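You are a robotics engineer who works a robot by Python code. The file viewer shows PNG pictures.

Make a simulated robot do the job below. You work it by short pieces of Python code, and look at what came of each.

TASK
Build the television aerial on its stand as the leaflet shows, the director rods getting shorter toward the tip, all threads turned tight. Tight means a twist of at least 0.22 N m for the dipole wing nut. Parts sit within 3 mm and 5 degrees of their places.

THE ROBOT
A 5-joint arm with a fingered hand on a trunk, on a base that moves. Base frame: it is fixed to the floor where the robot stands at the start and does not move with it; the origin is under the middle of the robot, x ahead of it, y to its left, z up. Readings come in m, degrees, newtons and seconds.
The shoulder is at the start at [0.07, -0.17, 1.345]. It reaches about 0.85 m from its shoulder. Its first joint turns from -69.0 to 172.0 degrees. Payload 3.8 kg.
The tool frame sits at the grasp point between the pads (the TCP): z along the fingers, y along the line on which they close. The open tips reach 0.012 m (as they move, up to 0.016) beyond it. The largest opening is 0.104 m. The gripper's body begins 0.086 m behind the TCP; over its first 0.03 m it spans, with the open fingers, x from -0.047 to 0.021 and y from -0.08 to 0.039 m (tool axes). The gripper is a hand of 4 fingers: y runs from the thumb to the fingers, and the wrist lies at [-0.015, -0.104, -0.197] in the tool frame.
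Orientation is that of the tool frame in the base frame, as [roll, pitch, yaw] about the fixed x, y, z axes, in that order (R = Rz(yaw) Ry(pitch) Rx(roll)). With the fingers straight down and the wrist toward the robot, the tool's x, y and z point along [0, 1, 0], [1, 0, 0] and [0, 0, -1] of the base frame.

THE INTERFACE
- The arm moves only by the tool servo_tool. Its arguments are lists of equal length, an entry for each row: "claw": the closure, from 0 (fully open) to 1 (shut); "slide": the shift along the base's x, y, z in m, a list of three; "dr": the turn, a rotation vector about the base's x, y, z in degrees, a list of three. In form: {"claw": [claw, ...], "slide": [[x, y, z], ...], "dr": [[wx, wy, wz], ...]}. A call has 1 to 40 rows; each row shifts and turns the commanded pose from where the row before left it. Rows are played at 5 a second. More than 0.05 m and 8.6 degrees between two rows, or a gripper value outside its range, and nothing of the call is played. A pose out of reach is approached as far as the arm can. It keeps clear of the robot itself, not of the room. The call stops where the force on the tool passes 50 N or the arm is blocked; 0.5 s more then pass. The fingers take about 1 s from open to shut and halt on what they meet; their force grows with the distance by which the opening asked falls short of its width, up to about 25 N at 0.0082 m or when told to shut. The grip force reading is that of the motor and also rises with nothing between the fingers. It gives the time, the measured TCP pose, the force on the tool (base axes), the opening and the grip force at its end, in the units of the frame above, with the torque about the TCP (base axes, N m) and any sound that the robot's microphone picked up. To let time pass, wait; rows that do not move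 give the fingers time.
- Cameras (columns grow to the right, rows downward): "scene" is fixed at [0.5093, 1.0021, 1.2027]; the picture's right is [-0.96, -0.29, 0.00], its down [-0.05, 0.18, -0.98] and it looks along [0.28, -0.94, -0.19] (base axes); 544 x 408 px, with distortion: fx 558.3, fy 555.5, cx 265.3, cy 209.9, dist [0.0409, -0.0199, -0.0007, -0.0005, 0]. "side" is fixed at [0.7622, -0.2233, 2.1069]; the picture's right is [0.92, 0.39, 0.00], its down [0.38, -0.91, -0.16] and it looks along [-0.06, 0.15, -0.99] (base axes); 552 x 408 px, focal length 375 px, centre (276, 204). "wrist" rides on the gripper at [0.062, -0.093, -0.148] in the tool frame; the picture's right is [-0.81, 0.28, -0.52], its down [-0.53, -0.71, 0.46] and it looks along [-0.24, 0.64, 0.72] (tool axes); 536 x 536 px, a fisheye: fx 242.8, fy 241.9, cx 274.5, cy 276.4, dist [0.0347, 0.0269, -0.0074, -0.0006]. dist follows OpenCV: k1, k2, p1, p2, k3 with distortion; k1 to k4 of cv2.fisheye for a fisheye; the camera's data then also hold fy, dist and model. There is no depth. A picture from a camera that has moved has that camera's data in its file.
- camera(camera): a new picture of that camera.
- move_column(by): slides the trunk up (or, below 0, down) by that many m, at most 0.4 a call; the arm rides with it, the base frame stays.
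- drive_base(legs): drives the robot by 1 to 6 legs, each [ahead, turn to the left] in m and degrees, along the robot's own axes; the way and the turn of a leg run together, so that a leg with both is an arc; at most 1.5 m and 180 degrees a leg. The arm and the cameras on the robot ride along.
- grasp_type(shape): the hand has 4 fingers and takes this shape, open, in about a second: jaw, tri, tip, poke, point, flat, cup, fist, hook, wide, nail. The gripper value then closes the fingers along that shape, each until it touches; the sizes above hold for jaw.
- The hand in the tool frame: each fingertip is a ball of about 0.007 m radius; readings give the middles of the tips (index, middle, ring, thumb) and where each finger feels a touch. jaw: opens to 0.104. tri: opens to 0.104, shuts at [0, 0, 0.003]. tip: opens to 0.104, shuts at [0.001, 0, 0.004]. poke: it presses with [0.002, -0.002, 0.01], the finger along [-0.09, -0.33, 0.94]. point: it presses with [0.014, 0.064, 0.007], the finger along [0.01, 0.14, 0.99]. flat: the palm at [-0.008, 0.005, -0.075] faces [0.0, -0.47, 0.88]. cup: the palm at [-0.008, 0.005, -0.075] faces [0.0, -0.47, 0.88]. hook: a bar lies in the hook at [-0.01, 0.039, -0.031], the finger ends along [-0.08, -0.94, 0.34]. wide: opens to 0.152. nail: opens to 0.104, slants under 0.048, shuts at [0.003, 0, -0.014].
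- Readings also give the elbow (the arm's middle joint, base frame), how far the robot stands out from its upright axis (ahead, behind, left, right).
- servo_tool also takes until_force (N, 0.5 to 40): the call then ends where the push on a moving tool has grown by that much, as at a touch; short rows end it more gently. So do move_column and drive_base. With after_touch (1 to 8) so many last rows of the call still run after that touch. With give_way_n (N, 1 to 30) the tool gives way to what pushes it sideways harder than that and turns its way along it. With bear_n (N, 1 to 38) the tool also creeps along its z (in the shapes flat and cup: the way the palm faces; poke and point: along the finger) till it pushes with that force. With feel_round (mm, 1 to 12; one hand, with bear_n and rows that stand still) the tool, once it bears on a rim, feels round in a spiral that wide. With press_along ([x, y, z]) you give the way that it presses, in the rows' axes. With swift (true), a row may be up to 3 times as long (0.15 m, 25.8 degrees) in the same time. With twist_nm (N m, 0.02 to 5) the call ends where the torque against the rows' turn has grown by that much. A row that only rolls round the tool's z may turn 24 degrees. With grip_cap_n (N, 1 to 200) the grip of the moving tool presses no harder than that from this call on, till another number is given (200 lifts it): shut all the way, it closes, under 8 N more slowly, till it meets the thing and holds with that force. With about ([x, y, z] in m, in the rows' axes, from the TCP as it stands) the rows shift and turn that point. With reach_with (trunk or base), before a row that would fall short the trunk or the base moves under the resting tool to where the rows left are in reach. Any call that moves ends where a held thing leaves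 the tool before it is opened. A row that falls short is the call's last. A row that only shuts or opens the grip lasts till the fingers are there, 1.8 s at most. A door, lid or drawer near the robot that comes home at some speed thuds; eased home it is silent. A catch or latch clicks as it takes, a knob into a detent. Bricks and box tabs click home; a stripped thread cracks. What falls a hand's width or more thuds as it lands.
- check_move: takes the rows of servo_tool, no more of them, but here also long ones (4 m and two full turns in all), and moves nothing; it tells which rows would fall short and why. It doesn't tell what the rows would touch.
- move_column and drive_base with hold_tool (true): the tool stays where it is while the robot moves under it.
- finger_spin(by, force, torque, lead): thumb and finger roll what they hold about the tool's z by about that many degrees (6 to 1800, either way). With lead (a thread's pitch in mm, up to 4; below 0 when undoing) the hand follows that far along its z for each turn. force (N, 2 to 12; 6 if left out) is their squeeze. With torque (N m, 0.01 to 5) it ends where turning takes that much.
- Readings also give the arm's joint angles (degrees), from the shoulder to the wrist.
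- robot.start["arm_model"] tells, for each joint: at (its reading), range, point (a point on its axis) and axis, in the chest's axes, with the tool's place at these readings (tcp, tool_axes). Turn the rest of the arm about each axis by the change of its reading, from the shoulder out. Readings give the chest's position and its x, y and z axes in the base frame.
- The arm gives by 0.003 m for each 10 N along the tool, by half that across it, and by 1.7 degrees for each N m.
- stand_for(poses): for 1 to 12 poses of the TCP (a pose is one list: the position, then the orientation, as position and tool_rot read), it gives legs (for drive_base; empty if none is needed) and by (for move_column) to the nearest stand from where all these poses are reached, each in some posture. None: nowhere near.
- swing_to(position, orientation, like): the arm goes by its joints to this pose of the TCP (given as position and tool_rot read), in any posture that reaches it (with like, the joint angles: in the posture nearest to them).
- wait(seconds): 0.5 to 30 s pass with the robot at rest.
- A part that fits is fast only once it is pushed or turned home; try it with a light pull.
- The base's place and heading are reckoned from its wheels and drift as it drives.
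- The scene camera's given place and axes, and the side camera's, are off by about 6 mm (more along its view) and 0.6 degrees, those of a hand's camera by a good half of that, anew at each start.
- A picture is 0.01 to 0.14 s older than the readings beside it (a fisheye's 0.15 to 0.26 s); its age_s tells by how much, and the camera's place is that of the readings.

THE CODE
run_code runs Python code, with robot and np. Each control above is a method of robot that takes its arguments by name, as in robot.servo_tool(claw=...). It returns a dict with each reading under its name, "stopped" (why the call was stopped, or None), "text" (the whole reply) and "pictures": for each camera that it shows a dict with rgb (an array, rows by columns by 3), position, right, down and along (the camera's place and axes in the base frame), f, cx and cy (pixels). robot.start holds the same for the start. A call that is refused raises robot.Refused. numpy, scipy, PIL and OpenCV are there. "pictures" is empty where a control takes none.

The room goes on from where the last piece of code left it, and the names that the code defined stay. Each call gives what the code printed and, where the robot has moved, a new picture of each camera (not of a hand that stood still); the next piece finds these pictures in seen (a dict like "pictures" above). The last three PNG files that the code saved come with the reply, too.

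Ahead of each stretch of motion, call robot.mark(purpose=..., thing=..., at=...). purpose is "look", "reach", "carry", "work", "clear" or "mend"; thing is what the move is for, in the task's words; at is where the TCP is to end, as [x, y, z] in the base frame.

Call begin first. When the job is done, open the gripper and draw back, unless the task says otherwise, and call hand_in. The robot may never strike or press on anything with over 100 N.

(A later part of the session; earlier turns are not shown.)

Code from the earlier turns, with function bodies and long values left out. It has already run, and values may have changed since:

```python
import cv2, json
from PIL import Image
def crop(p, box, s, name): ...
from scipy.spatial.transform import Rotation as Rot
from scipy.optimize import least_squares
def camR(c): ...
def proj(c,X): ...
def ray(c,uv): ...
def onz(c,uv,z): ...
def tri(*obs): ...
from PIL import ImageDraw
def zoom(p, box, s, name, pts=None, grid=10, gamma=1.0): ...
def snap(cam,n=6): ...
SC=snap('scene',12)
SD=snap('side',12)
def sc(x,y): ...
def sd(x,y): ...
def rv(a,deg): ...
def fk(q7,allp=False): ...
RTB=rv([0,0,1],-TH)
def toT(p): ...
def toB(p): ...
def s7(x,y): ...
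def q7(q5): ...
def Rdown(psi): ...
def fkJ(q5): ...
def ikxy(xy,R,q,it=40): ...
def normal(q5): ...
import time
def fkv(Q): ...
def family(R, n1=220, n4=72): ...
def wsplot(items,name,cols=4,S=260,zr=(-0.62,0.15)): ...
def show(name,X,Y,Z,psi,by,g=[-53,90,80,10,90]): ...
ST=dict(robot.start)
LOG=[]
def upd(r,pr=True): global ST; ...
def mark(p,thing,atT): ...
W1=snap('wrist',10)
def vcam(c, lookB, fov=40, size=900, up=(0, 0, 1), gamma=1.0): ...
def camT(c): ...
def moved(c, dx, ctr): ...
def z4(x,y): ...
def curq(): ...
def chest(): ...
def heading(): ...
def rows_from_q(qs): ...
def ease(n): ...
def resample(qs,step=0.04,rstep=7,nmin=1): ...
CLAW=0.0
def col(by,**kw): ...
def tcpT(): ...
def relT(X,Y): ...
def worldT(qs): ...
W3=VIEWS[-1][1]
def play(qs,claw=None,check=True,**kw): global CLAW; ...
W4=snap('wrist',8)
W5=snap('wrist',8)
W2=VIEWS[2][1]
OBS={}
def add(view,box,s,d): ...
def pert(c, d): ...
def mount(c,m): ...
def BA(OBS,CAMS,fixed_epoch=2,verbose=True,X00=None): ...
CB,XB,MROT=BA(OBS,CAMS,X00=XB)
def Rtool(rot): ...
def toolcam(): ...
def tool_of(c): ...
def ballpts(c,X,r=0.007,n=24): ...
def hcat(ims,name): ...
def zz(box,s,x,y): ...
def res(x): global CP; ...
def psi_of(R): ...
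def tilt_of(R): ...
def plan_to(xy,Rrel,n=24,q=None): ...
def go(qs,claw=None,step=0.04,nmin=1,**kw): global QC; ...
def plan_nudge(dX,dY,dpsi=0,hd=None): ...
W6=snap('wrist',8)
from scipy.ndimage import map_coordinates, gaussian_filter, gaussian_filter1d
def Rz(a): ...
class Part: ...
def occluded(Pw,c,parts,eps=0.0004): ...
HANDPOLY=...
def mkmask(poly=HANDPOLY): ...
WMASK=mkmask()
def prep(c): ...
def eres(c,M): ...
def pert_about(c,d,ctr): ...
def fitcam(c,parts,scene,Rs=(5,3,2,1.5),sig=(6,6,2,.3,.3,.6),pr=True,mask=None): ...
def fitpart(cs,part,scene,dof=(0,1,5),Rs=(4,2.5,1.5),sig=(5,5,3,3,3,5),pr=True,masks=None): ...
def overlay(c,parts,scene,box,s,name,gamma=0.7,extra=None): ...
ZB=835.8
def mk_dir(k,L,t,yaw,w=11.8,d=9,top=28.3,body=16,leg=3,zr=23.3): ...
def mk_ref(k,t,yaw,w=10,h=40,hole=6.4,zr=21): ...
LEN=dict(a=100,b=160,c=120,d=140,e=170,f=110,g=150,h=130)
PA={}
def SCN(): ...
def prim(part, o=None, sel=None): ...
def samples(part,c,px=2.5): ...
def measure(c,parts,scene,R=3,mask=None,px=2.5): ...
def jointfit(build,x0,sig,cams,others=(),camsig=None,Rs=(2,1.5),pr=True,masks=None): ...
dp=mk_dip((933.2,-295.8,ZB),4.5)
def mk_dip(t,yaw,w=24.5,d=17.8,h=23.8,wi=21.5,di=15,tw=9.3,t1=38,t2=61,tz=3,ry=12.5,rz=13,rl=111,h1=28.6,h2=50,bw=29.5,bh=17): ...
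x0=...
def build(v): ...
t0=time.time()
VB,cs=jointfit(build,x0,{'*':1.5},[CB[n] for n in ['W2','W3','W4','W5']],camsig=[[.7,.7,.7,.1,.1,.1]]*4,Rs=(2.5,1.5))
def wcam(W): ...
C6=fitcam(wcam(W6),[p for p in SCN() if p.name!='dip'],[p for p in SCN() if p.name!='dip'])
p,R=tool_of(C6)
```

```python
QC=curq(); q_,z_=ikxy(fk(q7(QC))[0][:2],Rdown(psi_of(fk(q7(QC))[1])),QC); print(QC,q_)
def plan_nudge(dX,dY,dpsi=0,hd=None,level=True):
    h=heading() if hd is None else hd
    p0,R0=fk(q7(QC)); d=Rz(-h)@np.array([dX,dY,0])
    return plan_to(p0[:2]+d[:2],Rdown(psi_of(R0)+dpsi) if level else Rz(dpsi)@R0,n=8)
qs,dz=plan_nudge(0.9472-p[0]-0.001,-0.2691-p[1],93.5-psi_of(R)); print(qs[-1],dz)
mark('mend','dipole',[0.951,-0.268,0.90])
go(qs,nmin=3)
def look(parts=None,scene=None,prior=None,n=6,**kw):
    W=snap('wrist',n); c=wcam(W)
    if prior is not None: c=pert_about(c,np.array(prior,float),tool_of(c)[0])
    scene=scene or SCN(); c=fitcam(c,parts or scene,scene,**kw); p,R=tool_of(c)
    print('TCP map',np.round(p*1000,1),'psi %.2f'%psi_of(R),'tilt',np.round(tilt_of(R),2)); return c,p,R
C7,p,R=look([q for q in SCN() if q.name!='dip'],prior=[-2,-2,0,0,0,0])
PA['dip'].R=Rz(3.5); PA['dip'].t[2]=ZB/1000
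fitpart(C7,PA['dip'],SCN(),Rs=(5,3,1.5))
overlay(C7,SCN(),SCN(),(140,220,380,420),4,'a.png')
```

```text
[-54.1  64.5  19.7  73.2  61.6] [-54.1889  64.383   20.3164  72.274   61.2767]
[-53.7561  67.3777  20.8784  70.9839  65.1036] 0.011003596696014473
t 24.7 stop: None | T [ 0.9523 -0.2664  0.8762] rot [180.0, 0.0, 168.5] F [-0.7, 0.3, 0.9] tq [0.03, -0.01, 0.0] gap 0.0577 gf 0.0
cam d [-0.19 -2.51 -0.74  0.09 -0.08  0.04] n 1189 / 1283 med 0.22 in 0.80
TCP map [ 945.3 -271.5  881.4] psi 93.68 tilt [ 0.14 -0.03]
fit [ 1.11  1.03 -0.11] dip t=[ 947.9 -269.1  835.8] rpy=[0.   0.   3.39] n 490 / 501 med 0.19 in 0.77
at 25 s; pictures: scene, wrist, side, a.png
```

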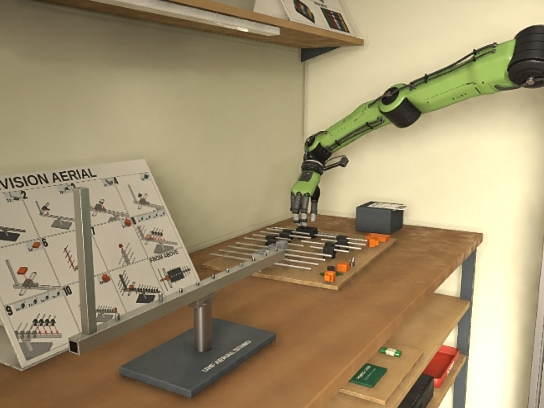

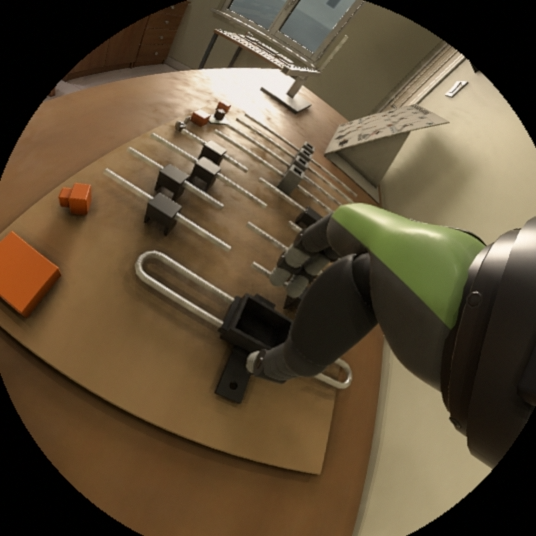

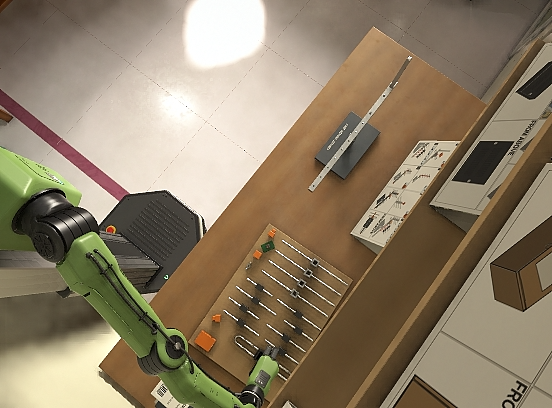

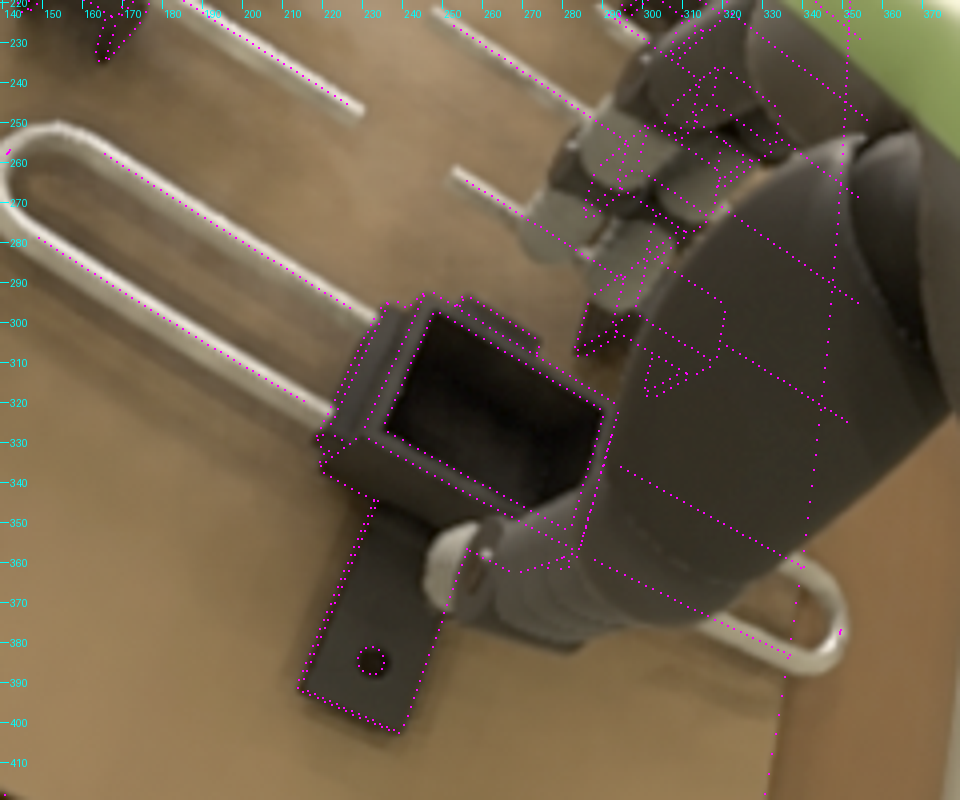

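```python
def grip(v,n=1,**kw):
    global CLAW
    r=upd(robot.servo_tool(claw=[float(v)]*n,slide=[[0,0,0]]*n,dr=[[0,0,0]]*n,**kw)); CLAW=float(v); print('tips',ST['fingertips'],'touch',r.get('touch')); return r
mark('reach','dipole',[0.952,-0.266,0.850])
r=col(0.8555-p[2],until_force=4)
if r['stopped'] is None:
    grip(1.0,grip_cap_n=16)
C8,p,R=look([q for q in SCN() if q.name!='dip'],prior=[-2,-4,0,0,0,0])
fitpart(C8,PA['dip'],SCN(),Rs=(5,3,1.5))
overlay(C8,SCN(),SCN(),(160,220,380,420),4,'a.png')
```

```text
t 26.8 stop: None | T [ 0.9523 -0.2678  0.8518] rot [180.0, 0.4, 168.5] F [-0.1, 0.1, 1.4] tq [0.02, -0.02, 0.04] gap 0.0577 gf 0.1
t 28.9 stop: None | T [ 0.9517 -0.268   0.8504] rot [-179.9, 0.4, 168.4] F [-1.2, -0.1, -0.3] tq [0.05, 0.0, -0.01] gap 0.0316 gf 15.7
tips [[0.0073, 0.0217, 0.0025], [-0.01, 0.022, 0.0038], [-0.025, -0.0069, -0.061], [0.0008, -0.0235, 0.0028]] touch [[0.0078, 0.0168, 0.0032], [-0.0074, 0.017, 0.0028], None, [0.0006, -0.0191, 0.0028]]
cam d [ 1.86  1.8  -1.32 -0.13 -0.07 -0.06] n 1238 / 1342 med 0.26 in 0.79
TCP map [ 946.1 -269.9  856.3] psi 93.50 tilt [ 0.42 -0.21]
fit [ 0.47 -0.39 -1.97] dip t=[ 948.4 -269.5  835.8] rpy=[0.   0.   1.41] n 440 / 454 med 0.25 in 0.70
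at 29 s; pictures: scene, wrist, side, a.png
```

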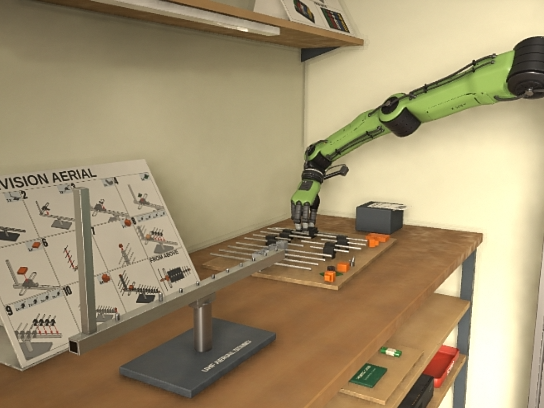

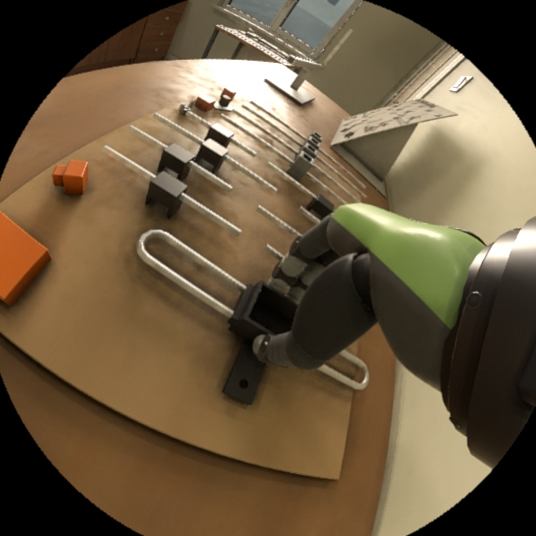

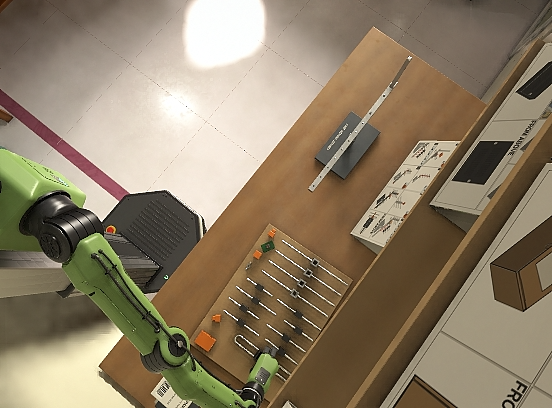

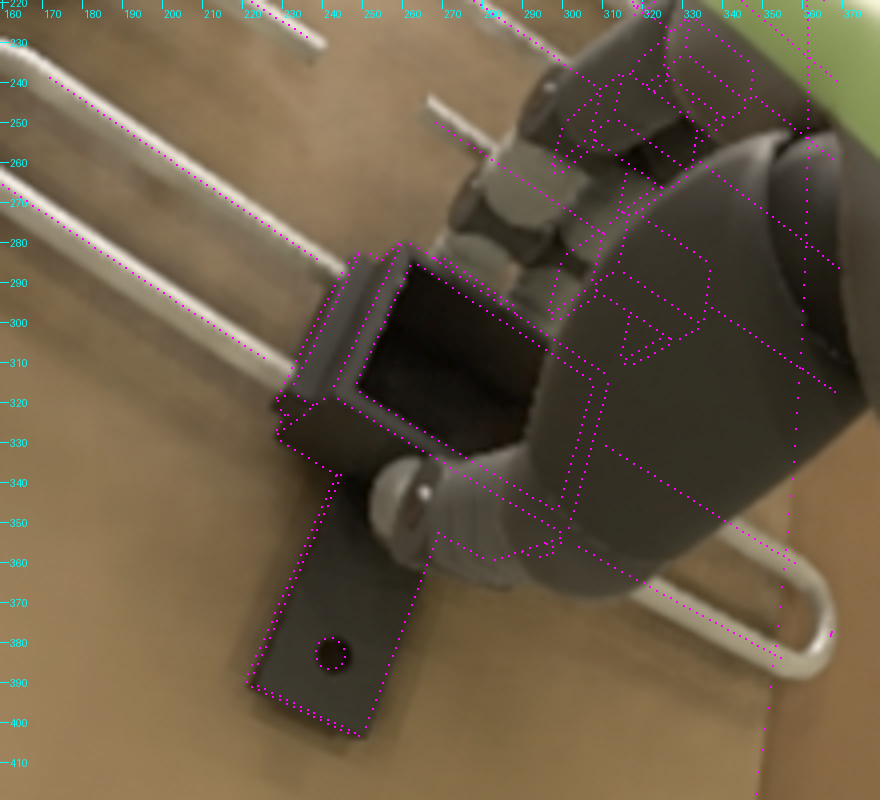

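```python
fitpart(C8,PA['h'],SCN(),Rs=(6,3,1.5))
fitpart(C8,PA['dip'],SCN(),dof=range(6),Rs=(2,1.5),sig=(2,2,0.5,1,1,2))
def hold(part,c):
    p,R=tool_of(c); part.inhand=(R.T@(part.t-p),R.T@part.R); print('in hand',np.round(part.inhand[0]*1000,1),np.round(Rot.from_matrix(Rdown(90)@part.inhand[1]).as_euler('xyz',degrees=True),2))
def sethand(part,p,R): part.t=p+R@part.inhand[0]; part.R=R@part.inhand[1]
hold(PA['dip'],C8)
# boom frame: origin on the top face at stud1, y toward the rear
PINY=[-120-38*i for i in range(8)]
def mk_boom(v):
    w=v['w']; pw=v['pw']; py=v['py']
    b=Part('boom',(v['x'],v['y'],v['z']),v['a'],boxes=[(-w,w,v['y0'],v['y1'],-2*w,0),(-pw,pw,py-pw,py+pw,0,v['ph'])])
    s=Part('stand',(v['x'],v['y'],v['z']),v['a'],boxes=[(-v['sw'],v['sw'],v['sy0'],v['sy1'],v['sz']-v['st'],v['sz'])])
    return [b,s]
VM=dict(x=728.0,y=642.9,z=945,a=0.65,w=9,y0=-404,y1=65,pw=5.8,py=45,ph=171,sw=65,sy0=-278,sy1=-58,sz=-105,st=10)
for n in ['SC','SD']: CB[n]['rgbf']={'SC':SC,'SD':SD}[n]['rgbf']
ps=mk_boom(VM)
overlay(CB['SC'],ps,ps,(55,175,300,408),5,'a.png')
overlay(CB['W3'],ps,ps,(195,55,365,215),6,'b.png')
```

```text
fit [-0.04  0.79 -1.38] h t=[ 978.9 -214.7  835.8] rpy=[0.   0.   2.95] n 6 / 6 med 0.02 in 1.00
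fit [-0.63 -0.63  0.43 -0.9   1.07  0.63] dip t=[ 947.7 -270.1  836.2] rpy=[-0.86  1.1   2.03] n 443 / 452 med 0.14 in 0.74
in hand [-1.5 -0.2 20.1] [-0.64  1.5  -1.47]
at 29 s; pictures: a.png, b.png
```

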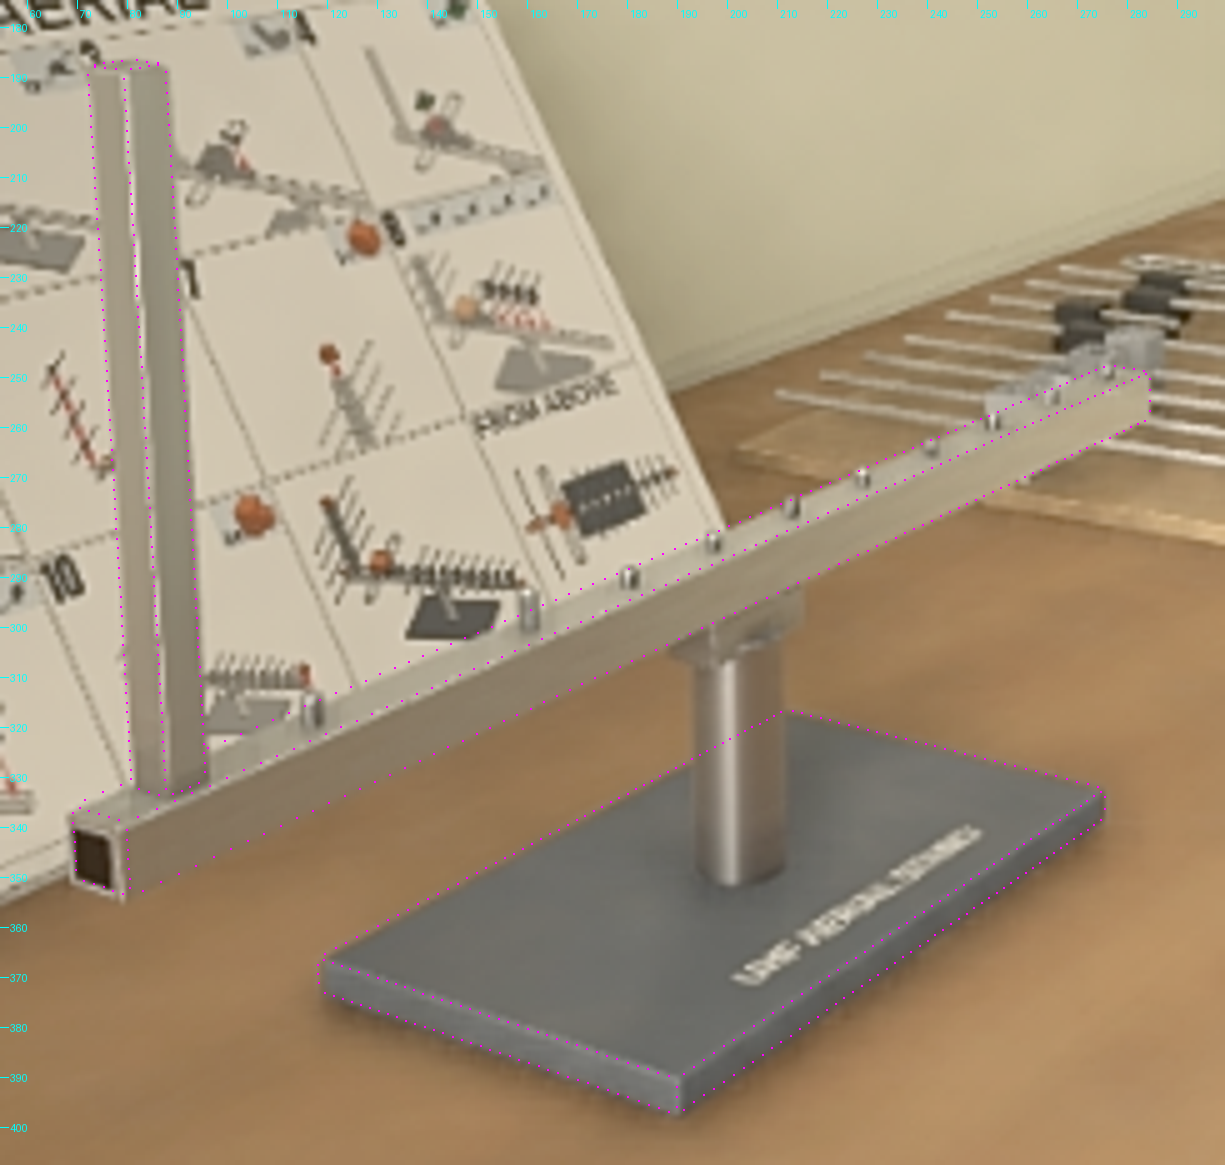

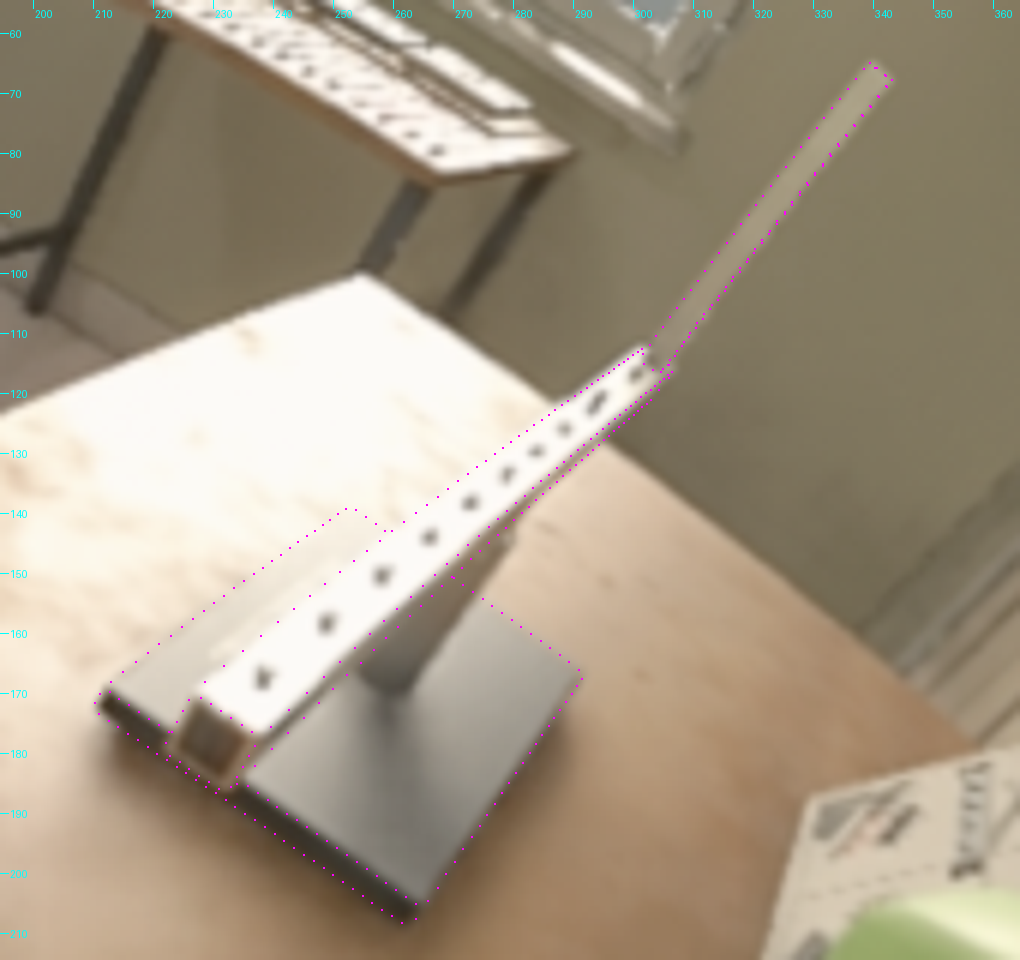

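```python
VM,cs=jointfit(mk_boom,VM,{'*':2,'a':.3},[CB[n] for n in ['SC','SD','W1','W3','W4']],camsig=[[1,1,1,.05,.05,.05]]*2+[[1,1,1,.1,.1,.1]]+[[.2,.2,.2,.03,.03,.03]]*2,Rs=(2.5,1.5))
for n,c in zip(['SC','SD','W1'],cs): CB[n]=c
for q in mk_boom(VM): PA[q.name]=q
for k in ['stud1','stud2']+['p%d'%i for i in range(1,9)]:
    X,e=tri(*[(CB[v],OBS[v][k]) for v in OBS if k in OBS[v]]); print(k,np.round(PA['boom'].l(X)*1000,1))
p,R=tool_of(C8)
MOFF=p-tcpT(); HOFF=psi_of(R)-psi_of(RTB.T@Rtool(ST['tool_rot'])); print('map - reading',MOFF,HOFF)
def cur_map(): return tcpT()+MOFF
mark('carry','dipole',[0.733,0.60,0.99])
xy=relT(0.7285-MOFF[0],0.10); qs,dz=plan_to(xy,Rdown(90.65+1.5-HOFF-heading())); print(xy,qs[-1],dz,fkv(qs)[0][:,2].min()-fkv(qs)[0][0,2])
col(0.995-p[2]-dz)
go(qs)
C9,p,R=look([q for q in SCN() if q.name!='dip'],[q for q in SCN() if q.name!='dip'],mask=mkmask(HANDPOLY)&True)
```

```text
{'x': 728.25, 'y': 641.74, 'z': 944.28, 'a': 0.76, 'w': 8.76, 'y0': -404.15, 'y1': 66.24, 'pw': 5.91, 'py': 44.23, 'ph': 171.09, 'sw': 64.51, 'sy0': -278.06, 'sy1': -60.67, 'sz': -104.72, 'st': 10.65} n 2125 med 0.17
[[  4.85  -4.3    0.32   0.03   0.16  -0.01]
 [-15.76  -1.59   0.03  -0.    -0.82   0.01]
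 [ -0.18  -0.05  -0.25  -0.22   0.01  -0.15]
 [ -0.04   0.02   0.02  -0.15  -0.28   0.04]
 [  0.05  -0.    -0.02  -0.    -0.01  -0.01]]
stud1 [ 0.3 -0.9  4.1]
stud2 [  0.2 -78.8   6.5]
p1 [  -0.  -120.2    3.3]
p2 [  -0.4 -158.4    3.1]
p3 [  -0.2 -197.     3.2]
p4 [  -0.5 -234.4    3.2]
p5 [  -1.  -270.4    3. ]
p6 [  -0.6 -310.7    3.1]
p7 [  -0.2 -349.5    3.1]
p8 [  -0.1 -387.1    3.6]
map - reading [-0.0057 -0.0019  0.0059] -0.039644419661897246
[ 0.4121 -0.5033] [-52.8616  99.8095  92.5207  -1.6232  98.6559] 0.009116006447722313 -0.08530019745036765
t 31.0 stop: None | T [ 0.9519 -0.2682  0.9797] rot [180.0, 0.1, 168.5] F [0.1, 0.1, -1.0] tq [0.01, -0.02, 0.01] gap 0.0316 gf 15.8
t 34.0 stop: None | T [0.7513 0.0716 0.9731] rot [-180.0, 0.0, 166.8] F [-0.3, -0.1, -1.0] tq [0.01, -0.01, 0.0] gap 0.0316 gf 16.6
joints off plan [-0.2384 -5.4095 -2.3207  2.2232 -5.3559]
cam d [ 0.69  1.98 -3.01 -0.5  -0.52  0.34] n 1146 / 1183 med 0.22 in 0.77
TCP map [746.6  72.9 976.7] psi 92.36 tilt [ 0.51 -0.64]
at 34 s; pictures: scene, wrist, side
```

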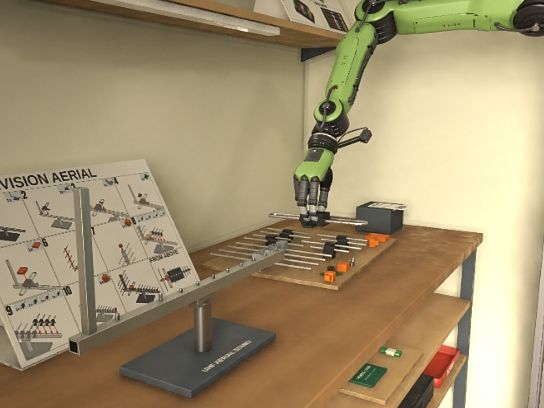

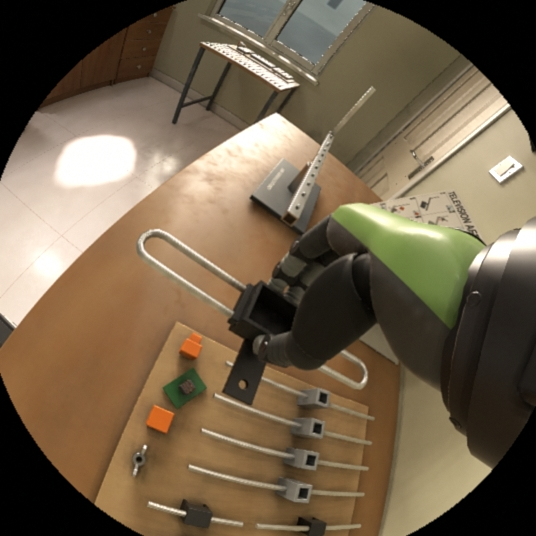

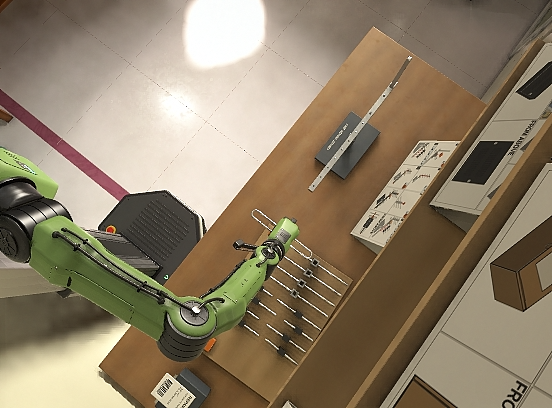

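```python
print(LOG[-1]['text']); rs=resample(qs); print(worldT(rs)+MOFF)
import copy
for k in ['r1','r2','r3','r4','a','e','cap']:
    q=copy.deepcopy(PA[k]); fitpart(C9,q,[],Rs=(3,1.5))
overlay(C9,[q for q in SCN() if q.name!='dip'],SCN(),(90,300,390,536),4,'a.png')
```

```text
clock: 34.0
position: [0.7439, -0.1271, 0.9731]
tool_rot: [-180.0, 0.0, 166.8]
contact_force: [-0.3, -0.1, -1.0]
ft_torque: [0.01, -0.01, 0.0]
finger_gap: 0.0316
gripper_force: 16.6
shape: tri
fingertips: [[0.0073, 0.0217, 0.0025], [-0.0085, 0.0214, 0.0038], [-0.026, -0.005, -0.0649], [0.0008, -0.0235, 0.0028]]
touch: [[0.0086, 0.0165, 0.003], [-0.0081, 0.0169, 0.0035], -, [-0.0005, -0.0188, 0.0031]]
joint angles: [-53.1, 94.4, 0.0, 90.2, 0.0, 0.6, 93.3]
elbow: [0.6608, -0.39, 1.3937]
out of reach, approached as far as the arm can: row 13 (row 13: the arm can't take that pose from this posture; short by 0.02 m and 0.0 degrees)
joints allow a turn about the tool's z of: [0.0, 0.0]
trunk travel left (down, up): [-0.855, 0.085]
robot x, y, heading: [0.1428, -0.3691, 75.8]
stands out: [0.444, 0.272, 0.309, 0.591]
chest position: [0.1447, -0.3706, 1.4041]
chest axes: [[0.2488, 0.9685, 0.0005], [-0.9685, 0.2488, 0.0006], [0.0005, -0.0006, 1.0]]
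[[ 0.9468 -0.2689  0.9896]
 [ 0.942  -0.2604  0.9778]
 [ 0.9309 -0.242   0.9561]
 [ 0.915  -0.2154  0.9339]
 [ 0.8972 -0.1857  0.9179]
 [ 0.8783 -0.154   0.9081]
 [ 0.8588 -0.1214  0.9046]
 [ 0.8392 -0.0886  0.9067]
 [ 0.82   -0.0564  0.9138]
 [ 0.8012 -0.0251  0.9249]
 [ 0.7831  0.0053  0.9394]
 [ 0.7656  0.0347  0.9564]
 [ 0.7486  0.0634  0.9751]
 [ 0.7352  0.0858  0.991 ]
 [ 0.7285  0.0969  0.9991]]
fit [ 0.64 -0.14 -0.01] r1 t=[889.1  73.2 835.8] rpy=[0.   0.   4.06] n 149 / 167 med 0.18 in 0.89
fit [0.31 0.   0.08] r2 t=[892.1  33.4 835.8] rpy=[0.   0.   4.14] n 193 / 199 med 0.14 in 0.92
fit [0.1  0.04 0.03] r3 t=[895.2  -6.5 835.8] rpy=[0.  0.  4.1] n 201 / 204 med 0.08 in 0.96
fit [-0.04  0.11 -0.01] r4 t=[898.3 -46.3 835.8] rpy=[0.  0.  4.1] n 224 / 232 med 0.14 in 0.90
fit [ 0.09  0.28 -0.11] a t=[ 797.1 -101.9  835.8] rpy=[0.   0.   4.18] n 177 / 226 med 0.33 in 0.58
fit [ 0.13 -0.08 -0.12] e t=[950.2 -91.  835.8] rpy=[0.   0.   4.08] n 147 / 180 med 0.25 in 0.73
fit [-0.15  0.23  0.7 ] cap t=[723.7 -24.2 835.8] rpy=[0.  0.  4.9] n 71 / 71 med 0.22 in 0.66
at 34 s; pictures: a.png
```

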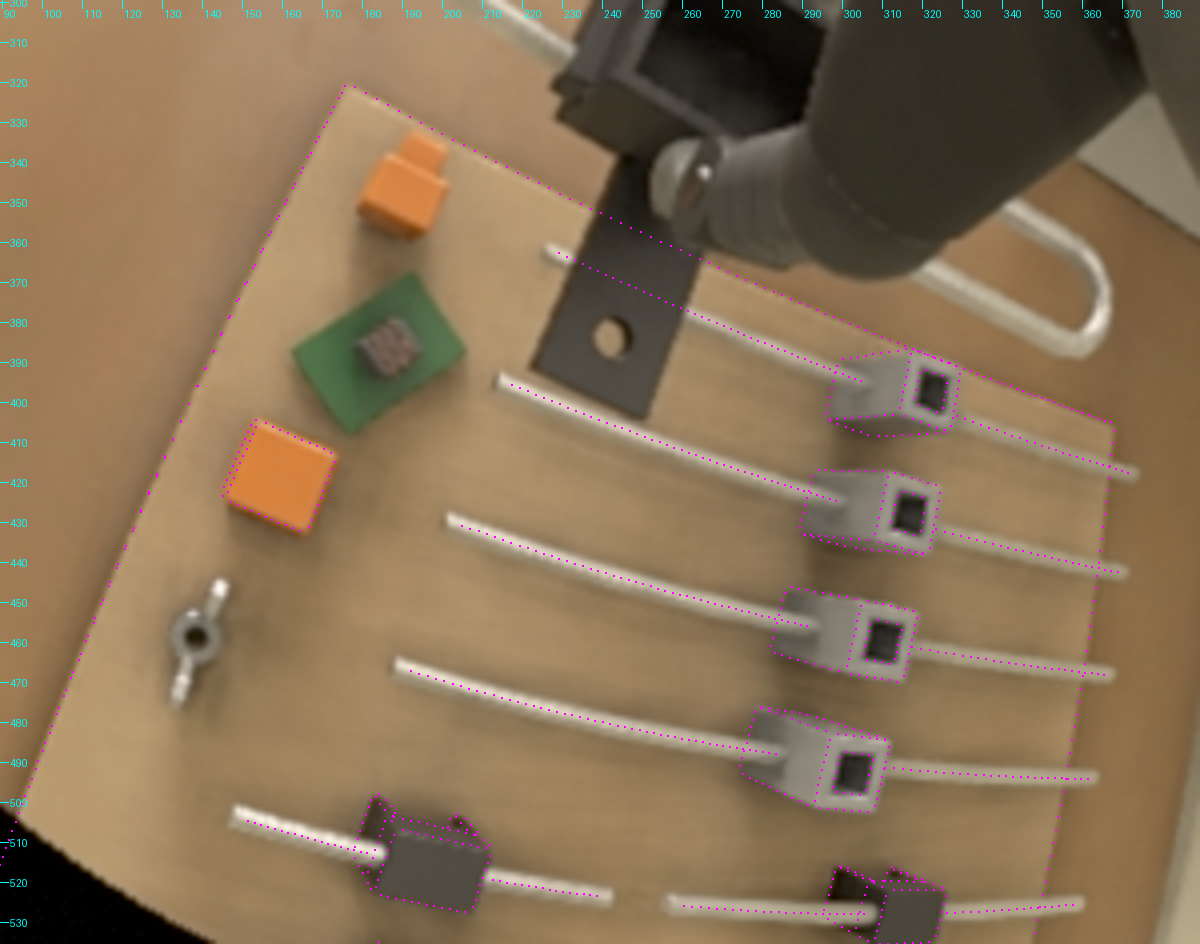

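```python
QC=curq()
def okrows(sl,dr):
    c=robot.check_move(claw=[CLAW]*len(sl),slide=np.array(sl).tolist(),dr=np.array(dr).tolist()); return 'would fall short' not in c
def nworld(q):
    Rc=chest()[1]; n=normal(q)[:3]; n=n*(1 if n[2]>0 else -1); return Rc@n
def window(sl,dr,q,span=0.008):
    n=nworld(q); out=[]
    for sg in (-1,1):
        lo,hi=0,span
        for i in range(5):
            m=(lo+hi)/2
            if okrows(list(sl)+[n*sg*m],list(dr)+[[0,0,0]]): lo=m
            else: hi=m
        out.append(sg*(lo+hi)/2*1000)
    return out
t0=time.time(); print(window([],[],QC),time.time()-t0)
for qq in [[-53,110,85,5,110],[-53,125,75,15,125],[-53,75,75,15,75],[-53,80,35,55,80],[-53,55,60,30,55]]:
    qq=np.array(qq,float); path=resample([QC+(qq-QC)*t for t in np.linspace(0,1,20)]); sl,dr=rows_from_q(path)
    print(qq,okrows(sl,dr),window(sl,dr,qq))
for L in LOG:
    q=np.array(L['joint angles']); C=np.array(L['chest position']); Rc=np.array(L['chest axes']).T; p_,R_=fk(q)
    print(np.round(((np.array(L['position'])-C)@Rc-p_)*1000,1),np.round(np.degrees(Rot.from_matrix(Rc.T@Rtool(L['tool_rot'])@R_.T).as_rotvec()),2))
```

```text
[-3.3750000000000004, 2.6249999999999996] 3.193246841430664
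[-53. 110.  85.   5. 110.] True [-3.875, 2.6249999999999996]
[-53. 125.  75.  15. 125.] True [-4.875000000000001, 2.875]
[-53.  75.  75.  15.  75.] True [-4.875000000000001, 1.6250000000000002]
[-53.  80.  35.  55.  80.] True [-5.375, 1.875]
[-53.  55.  60.  30.  55.] True [-5.875, 2.3750000000000004]
[-0.3 -1.2  2.6] [ 0.    0.01 -0.1 ]
[ 0.6 -1.  -1.3] [-0.11  0.05 -0.06]
[-0.9  0.5 -0. ] [-0.11  0.03  0.01]
[-0.9 -0.6 -0.5] [-0.07 -0.03  0.04]
[-0.5  0.1 -1.3] [-0.    0.12 -0.05]
[-1.1 -1.3  0.1] [-0.07  0.06  0.05]
[-2.2  0.1 -0.6] [ 0.01  0.08 -0.09]
[-1.4  0.7 -0.9] [ 0.04 -0.05  0.06]
[-0.1 -0.1 -0. ] [-0.05  0.03  0.14]
[ 0.5 -0.3  0. ] [ 0.03 -0.03 -0.06]
[-0.2 -0.6 -0.4] [-0.08  0.1  -0.1 ]
[-1.8 -0.1 -0.3] [-0.1   0.05 -0.07]
[-1.8 -0.1 -0.4] [-0.02  0.04 -0.  ]
[ 0.5 -0.8  0. ] [ 0.   -0.12 -0.15]
at 34 s; pictures: scene, wrist, side
```

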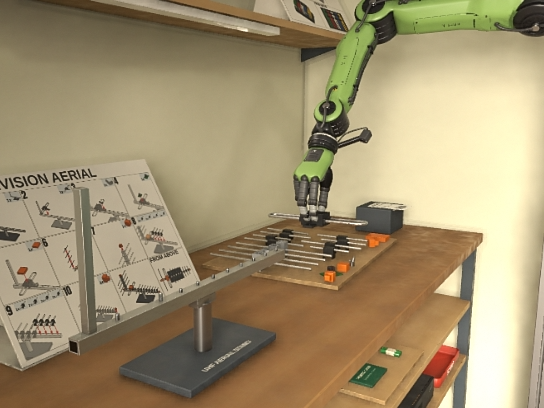

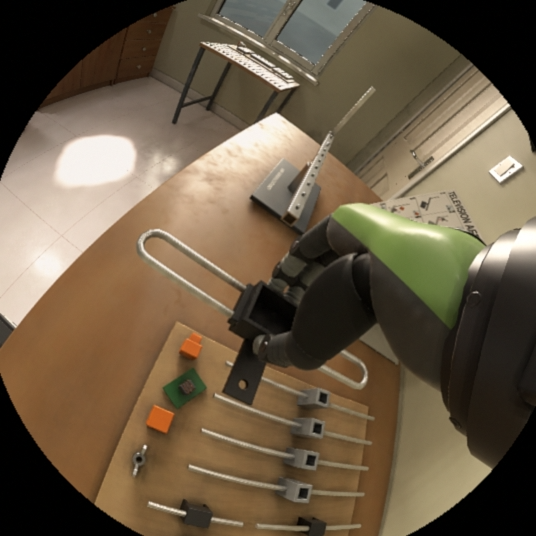

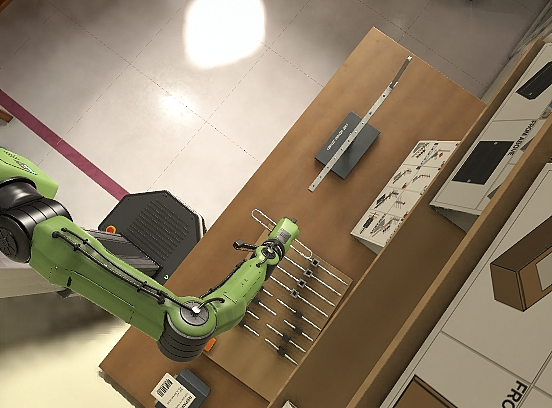

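```python
def fitcam(c,parts,scene,Rs=(5,3,2,1.5),sig=(6,6,1.3,.12,.12,.5),pr=True,mask=None,neff=150):
    prep(c); c0=c; x=np.zeros(6)+1e-6; ctr=tool_of(c)[0] if c.get('model')=='fisheye' else c['position']
    for R in Rs:
        M=measure(pert_about(c0,x,ctr),parts,scene,R,mask); n=sum(len(m['P']) for m in M); k=np.sqrt(max(n/neff,1))
        def f(x):
            e=eres(pert_about(c0,x,ctr),M)/(R/5); e=np.sign(e)*1.2*np.sqrt(np.log1p((e/1.2)**2)); return np.r_[e/k,x/np.array(sig)]
        x=least_squares(f,x).x
    c=pert_about(c0,x,ctr); e=eres(c,M)
    if pr: print('cam d',np.round(x,2),'n',len(e),'/',sum(m['ntot'] for m in M),'med %.2f in %.2f'%(np.median(np.abs(e)),(np.abs(e)<0.5).mean()))
    c['d']=x; return c
def play(qs,claw=None,centre=True,**kw):
    global CLAW
    sl,dr=rows_from_q(qs); n=len(sl); qs=np.array(qs)
    if centre:
        L=np.r_[0,np.cumsum(np.linalg.norm(sl,axis=1)+np.linalg.norm(dr,axis=1)*0.003)]
        ks=[n] if L[-1]<0.15 else sorted({int(np.argmin(np.abs(L-L[-1]*f))) for f in (0.33,0.66)}|{n})
        off=np.zeros((n+1,3)); k0=0
        for k in ks:
            if k<=k0: continue
            off[k0:]=off[k0]; nw=nworld(qs[k]); best=None
            for o in (0,-0.002,0.002,-0.004,0.004):
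                t=np.clip((L-L[k0])/(L[k]-L[k0]),0,1)[:,None]; s2=sl+np.diff(off+t*nw*o,axis=0)
                if okrows(s2[:k],dr[:k]): best=o; break
            if best is None: print(robot.check_move(claw=[CLAW]*k,slide=sl[:k].tolist(),dr=dr[:k].tolist())['text']); raise RuntimeError('short')
            o=best+np.mean(window(s2[:k],dr[:k],qs[k]))*1e-3
            if L[-1]<0.15 and abs(o)<0.0009: o=0
            off=off+t*nw*o; k0=k
        sl=sl+np.diff(off,axis=0)
        if np.abs(off).max()>0: print('centred by',np.round(off[-1]*1000,1))
    cl=np.linspace(CLAW,CLAW if claw is None else claw,n+1)[1:]
    a=dict(claw=[float(x) for x in cl],slide=sl.tolist(),dr=dr.tolist())
    c=robot.check_move(**a)
    if 'would fall short' in c: print('CHECK',c['text']); raise RuntimeError('short')
    r=upd(robot.servo_tool(**a,**kw)); CLAW=float(cl[-1])
    if 'out of reach' in r['text']: print([l for l in r['text'].split('\n') if 'out of reach' in l]); r['stopped']='short'
    return r
def plan_joint(xy,Rrel,n=30):
    qb=plan_to(xy,Rrel)[0][-1]; qs=np.array([QC+(qb-QC)*t for t in np.linspace(0,1,n+1)]); z=fkv(qs)[0][:,2]; return qs,z[-1]-z[0]
def drive(d,turn=0.0,**kw):
    r=upd(robot.drive_base(legs=[[float(d),float(turn)]],**kw)); print('base T',np.round(toT(ST['chest position']),4),'heading %.2f'%heading()); return r
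C9=fitcam(wcam(C9) if False else C9,[PA[k] for k in ['board','r1','r2','r3','r4','a','e','cap']],SCN())
xy=relT(0.7335-MOFF[0],0.10); qs,dz=plan_joint(xy,Rdown(90.75+1.5-HOFF-heading())); print(dz)
go(qs)
print('now',cur_map())
drive(0.595-cur_map()[1],-0.3)
print('now',cur_map())
```

```text
cam d [-0.26 -0.37  0.11  0.08 -0.02  0.09] n 847 / 879 med 0.16 in 0.87
0.021541969412053552
t 34.7 stop: None | T [0.7387 0.1006 0.9936] rot [180.0, -0.1, 167.4] F [0.8, -0.3, -0.2] tq [0.04, 0.01, 0.01] gap 0.0316 gf 16.2
now [0.733  0.0987 0.9995]
t 37.8 stop: None | T [0.7327 0.5965 0.9932] rot [179.9, -0.1, 167.4] F [-0.4, 0.2, -1.0] tq [0.01, 0.01, -0.03] gap 0.0313 gf 15.5
base T [0.2316 0.1758 1.4026] heading 90.73
now [0.7271 0.5946 0.9991]
at 38 s; pictures: scene, wrist, side
```

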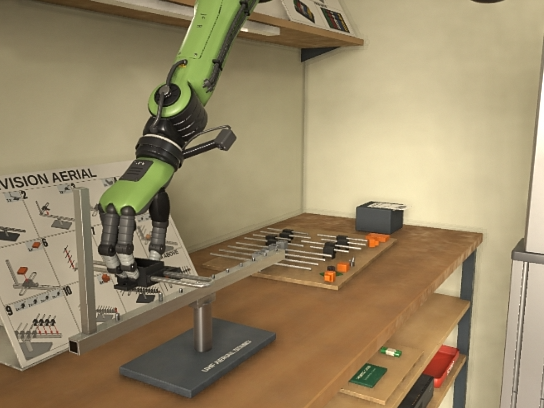

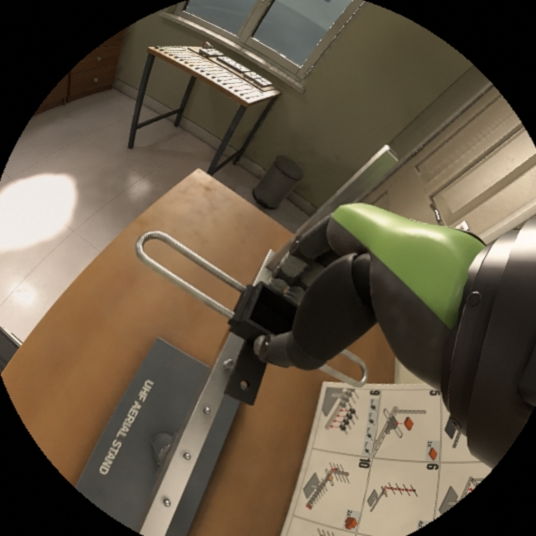

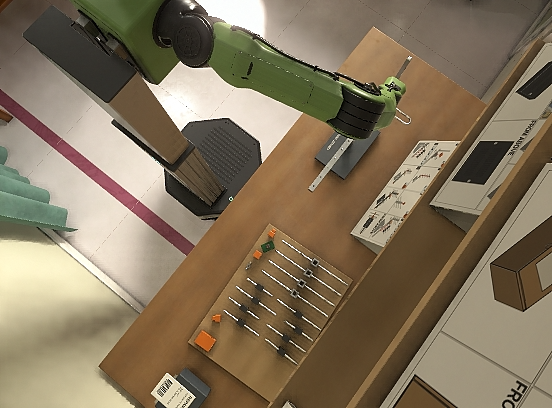

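```python
def boomlook(extra=(),held=None,prior=None,Rs=(8,5,3,2,1.5),**kw):
    W=snap('wrist',6); c=wcam(W)
    if prior is not None: c=pert_about(c,np.array(prior,float),tool_of(c)[0])
    ps=[PA['boom'],PA['stand']]+[PA[k] for k in extra]
    for it in range(2):
        if held: sethand(PA[held],*tool_of(c))
        c=fitcam(c,ps,SCN(),Rs=Rs if it==0 else (2,1.5),pr=it==0,**kw) if it==0 else c
    p,R=tool_of(c)
    if held: sethand(PA[held],p,R)
    print('TCP map',np.round(p*1000,1),'psi %.2f'%psi_of(R),'tilt',np.round(tilt_of(R),2)); return c,p,R
C10,p,R=boomlook(held='dip')
pins=lambda: PA['boom'].w(np.array([(0,-0.9,4),(0,-78.9,6.5)]+[(0,-120.4-38.05*i,3.2) for i in range(8)])*1e-3)
overlay(C10,[PA['boom'],PA['stand'],PA['dip']],SCN(),(70,220,310,536),4,'a.png',extra=proj(C10,pins()))
S10=snap('scene',8); CS=dict(CB['SC']); CS.update(rgb=S10['rgb'],rgbf=S10['rgbf']); CS.pop('feat')
overlay(CS,[PA['boom'],PA['dip']],SCN(),(60,190,230,360),7,'b.png',extra=proj(CS,pins()))
v=vcam(C10,[0.98,0.47,0.92],60,1000); Image.fromarray(v['rgb']).save('c.png')
```

```text
cam d [ 4.11 -1.91 -2.57 -0.05 -0.36 -0.03] n 367 / 392 med 0.14 in 0.91
TCP map [733.3 595.1 998. ] psi 92.42 tilt [ 0.43 -0.18]
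at 38 s; pictures: a.png, b.png, c.png
```

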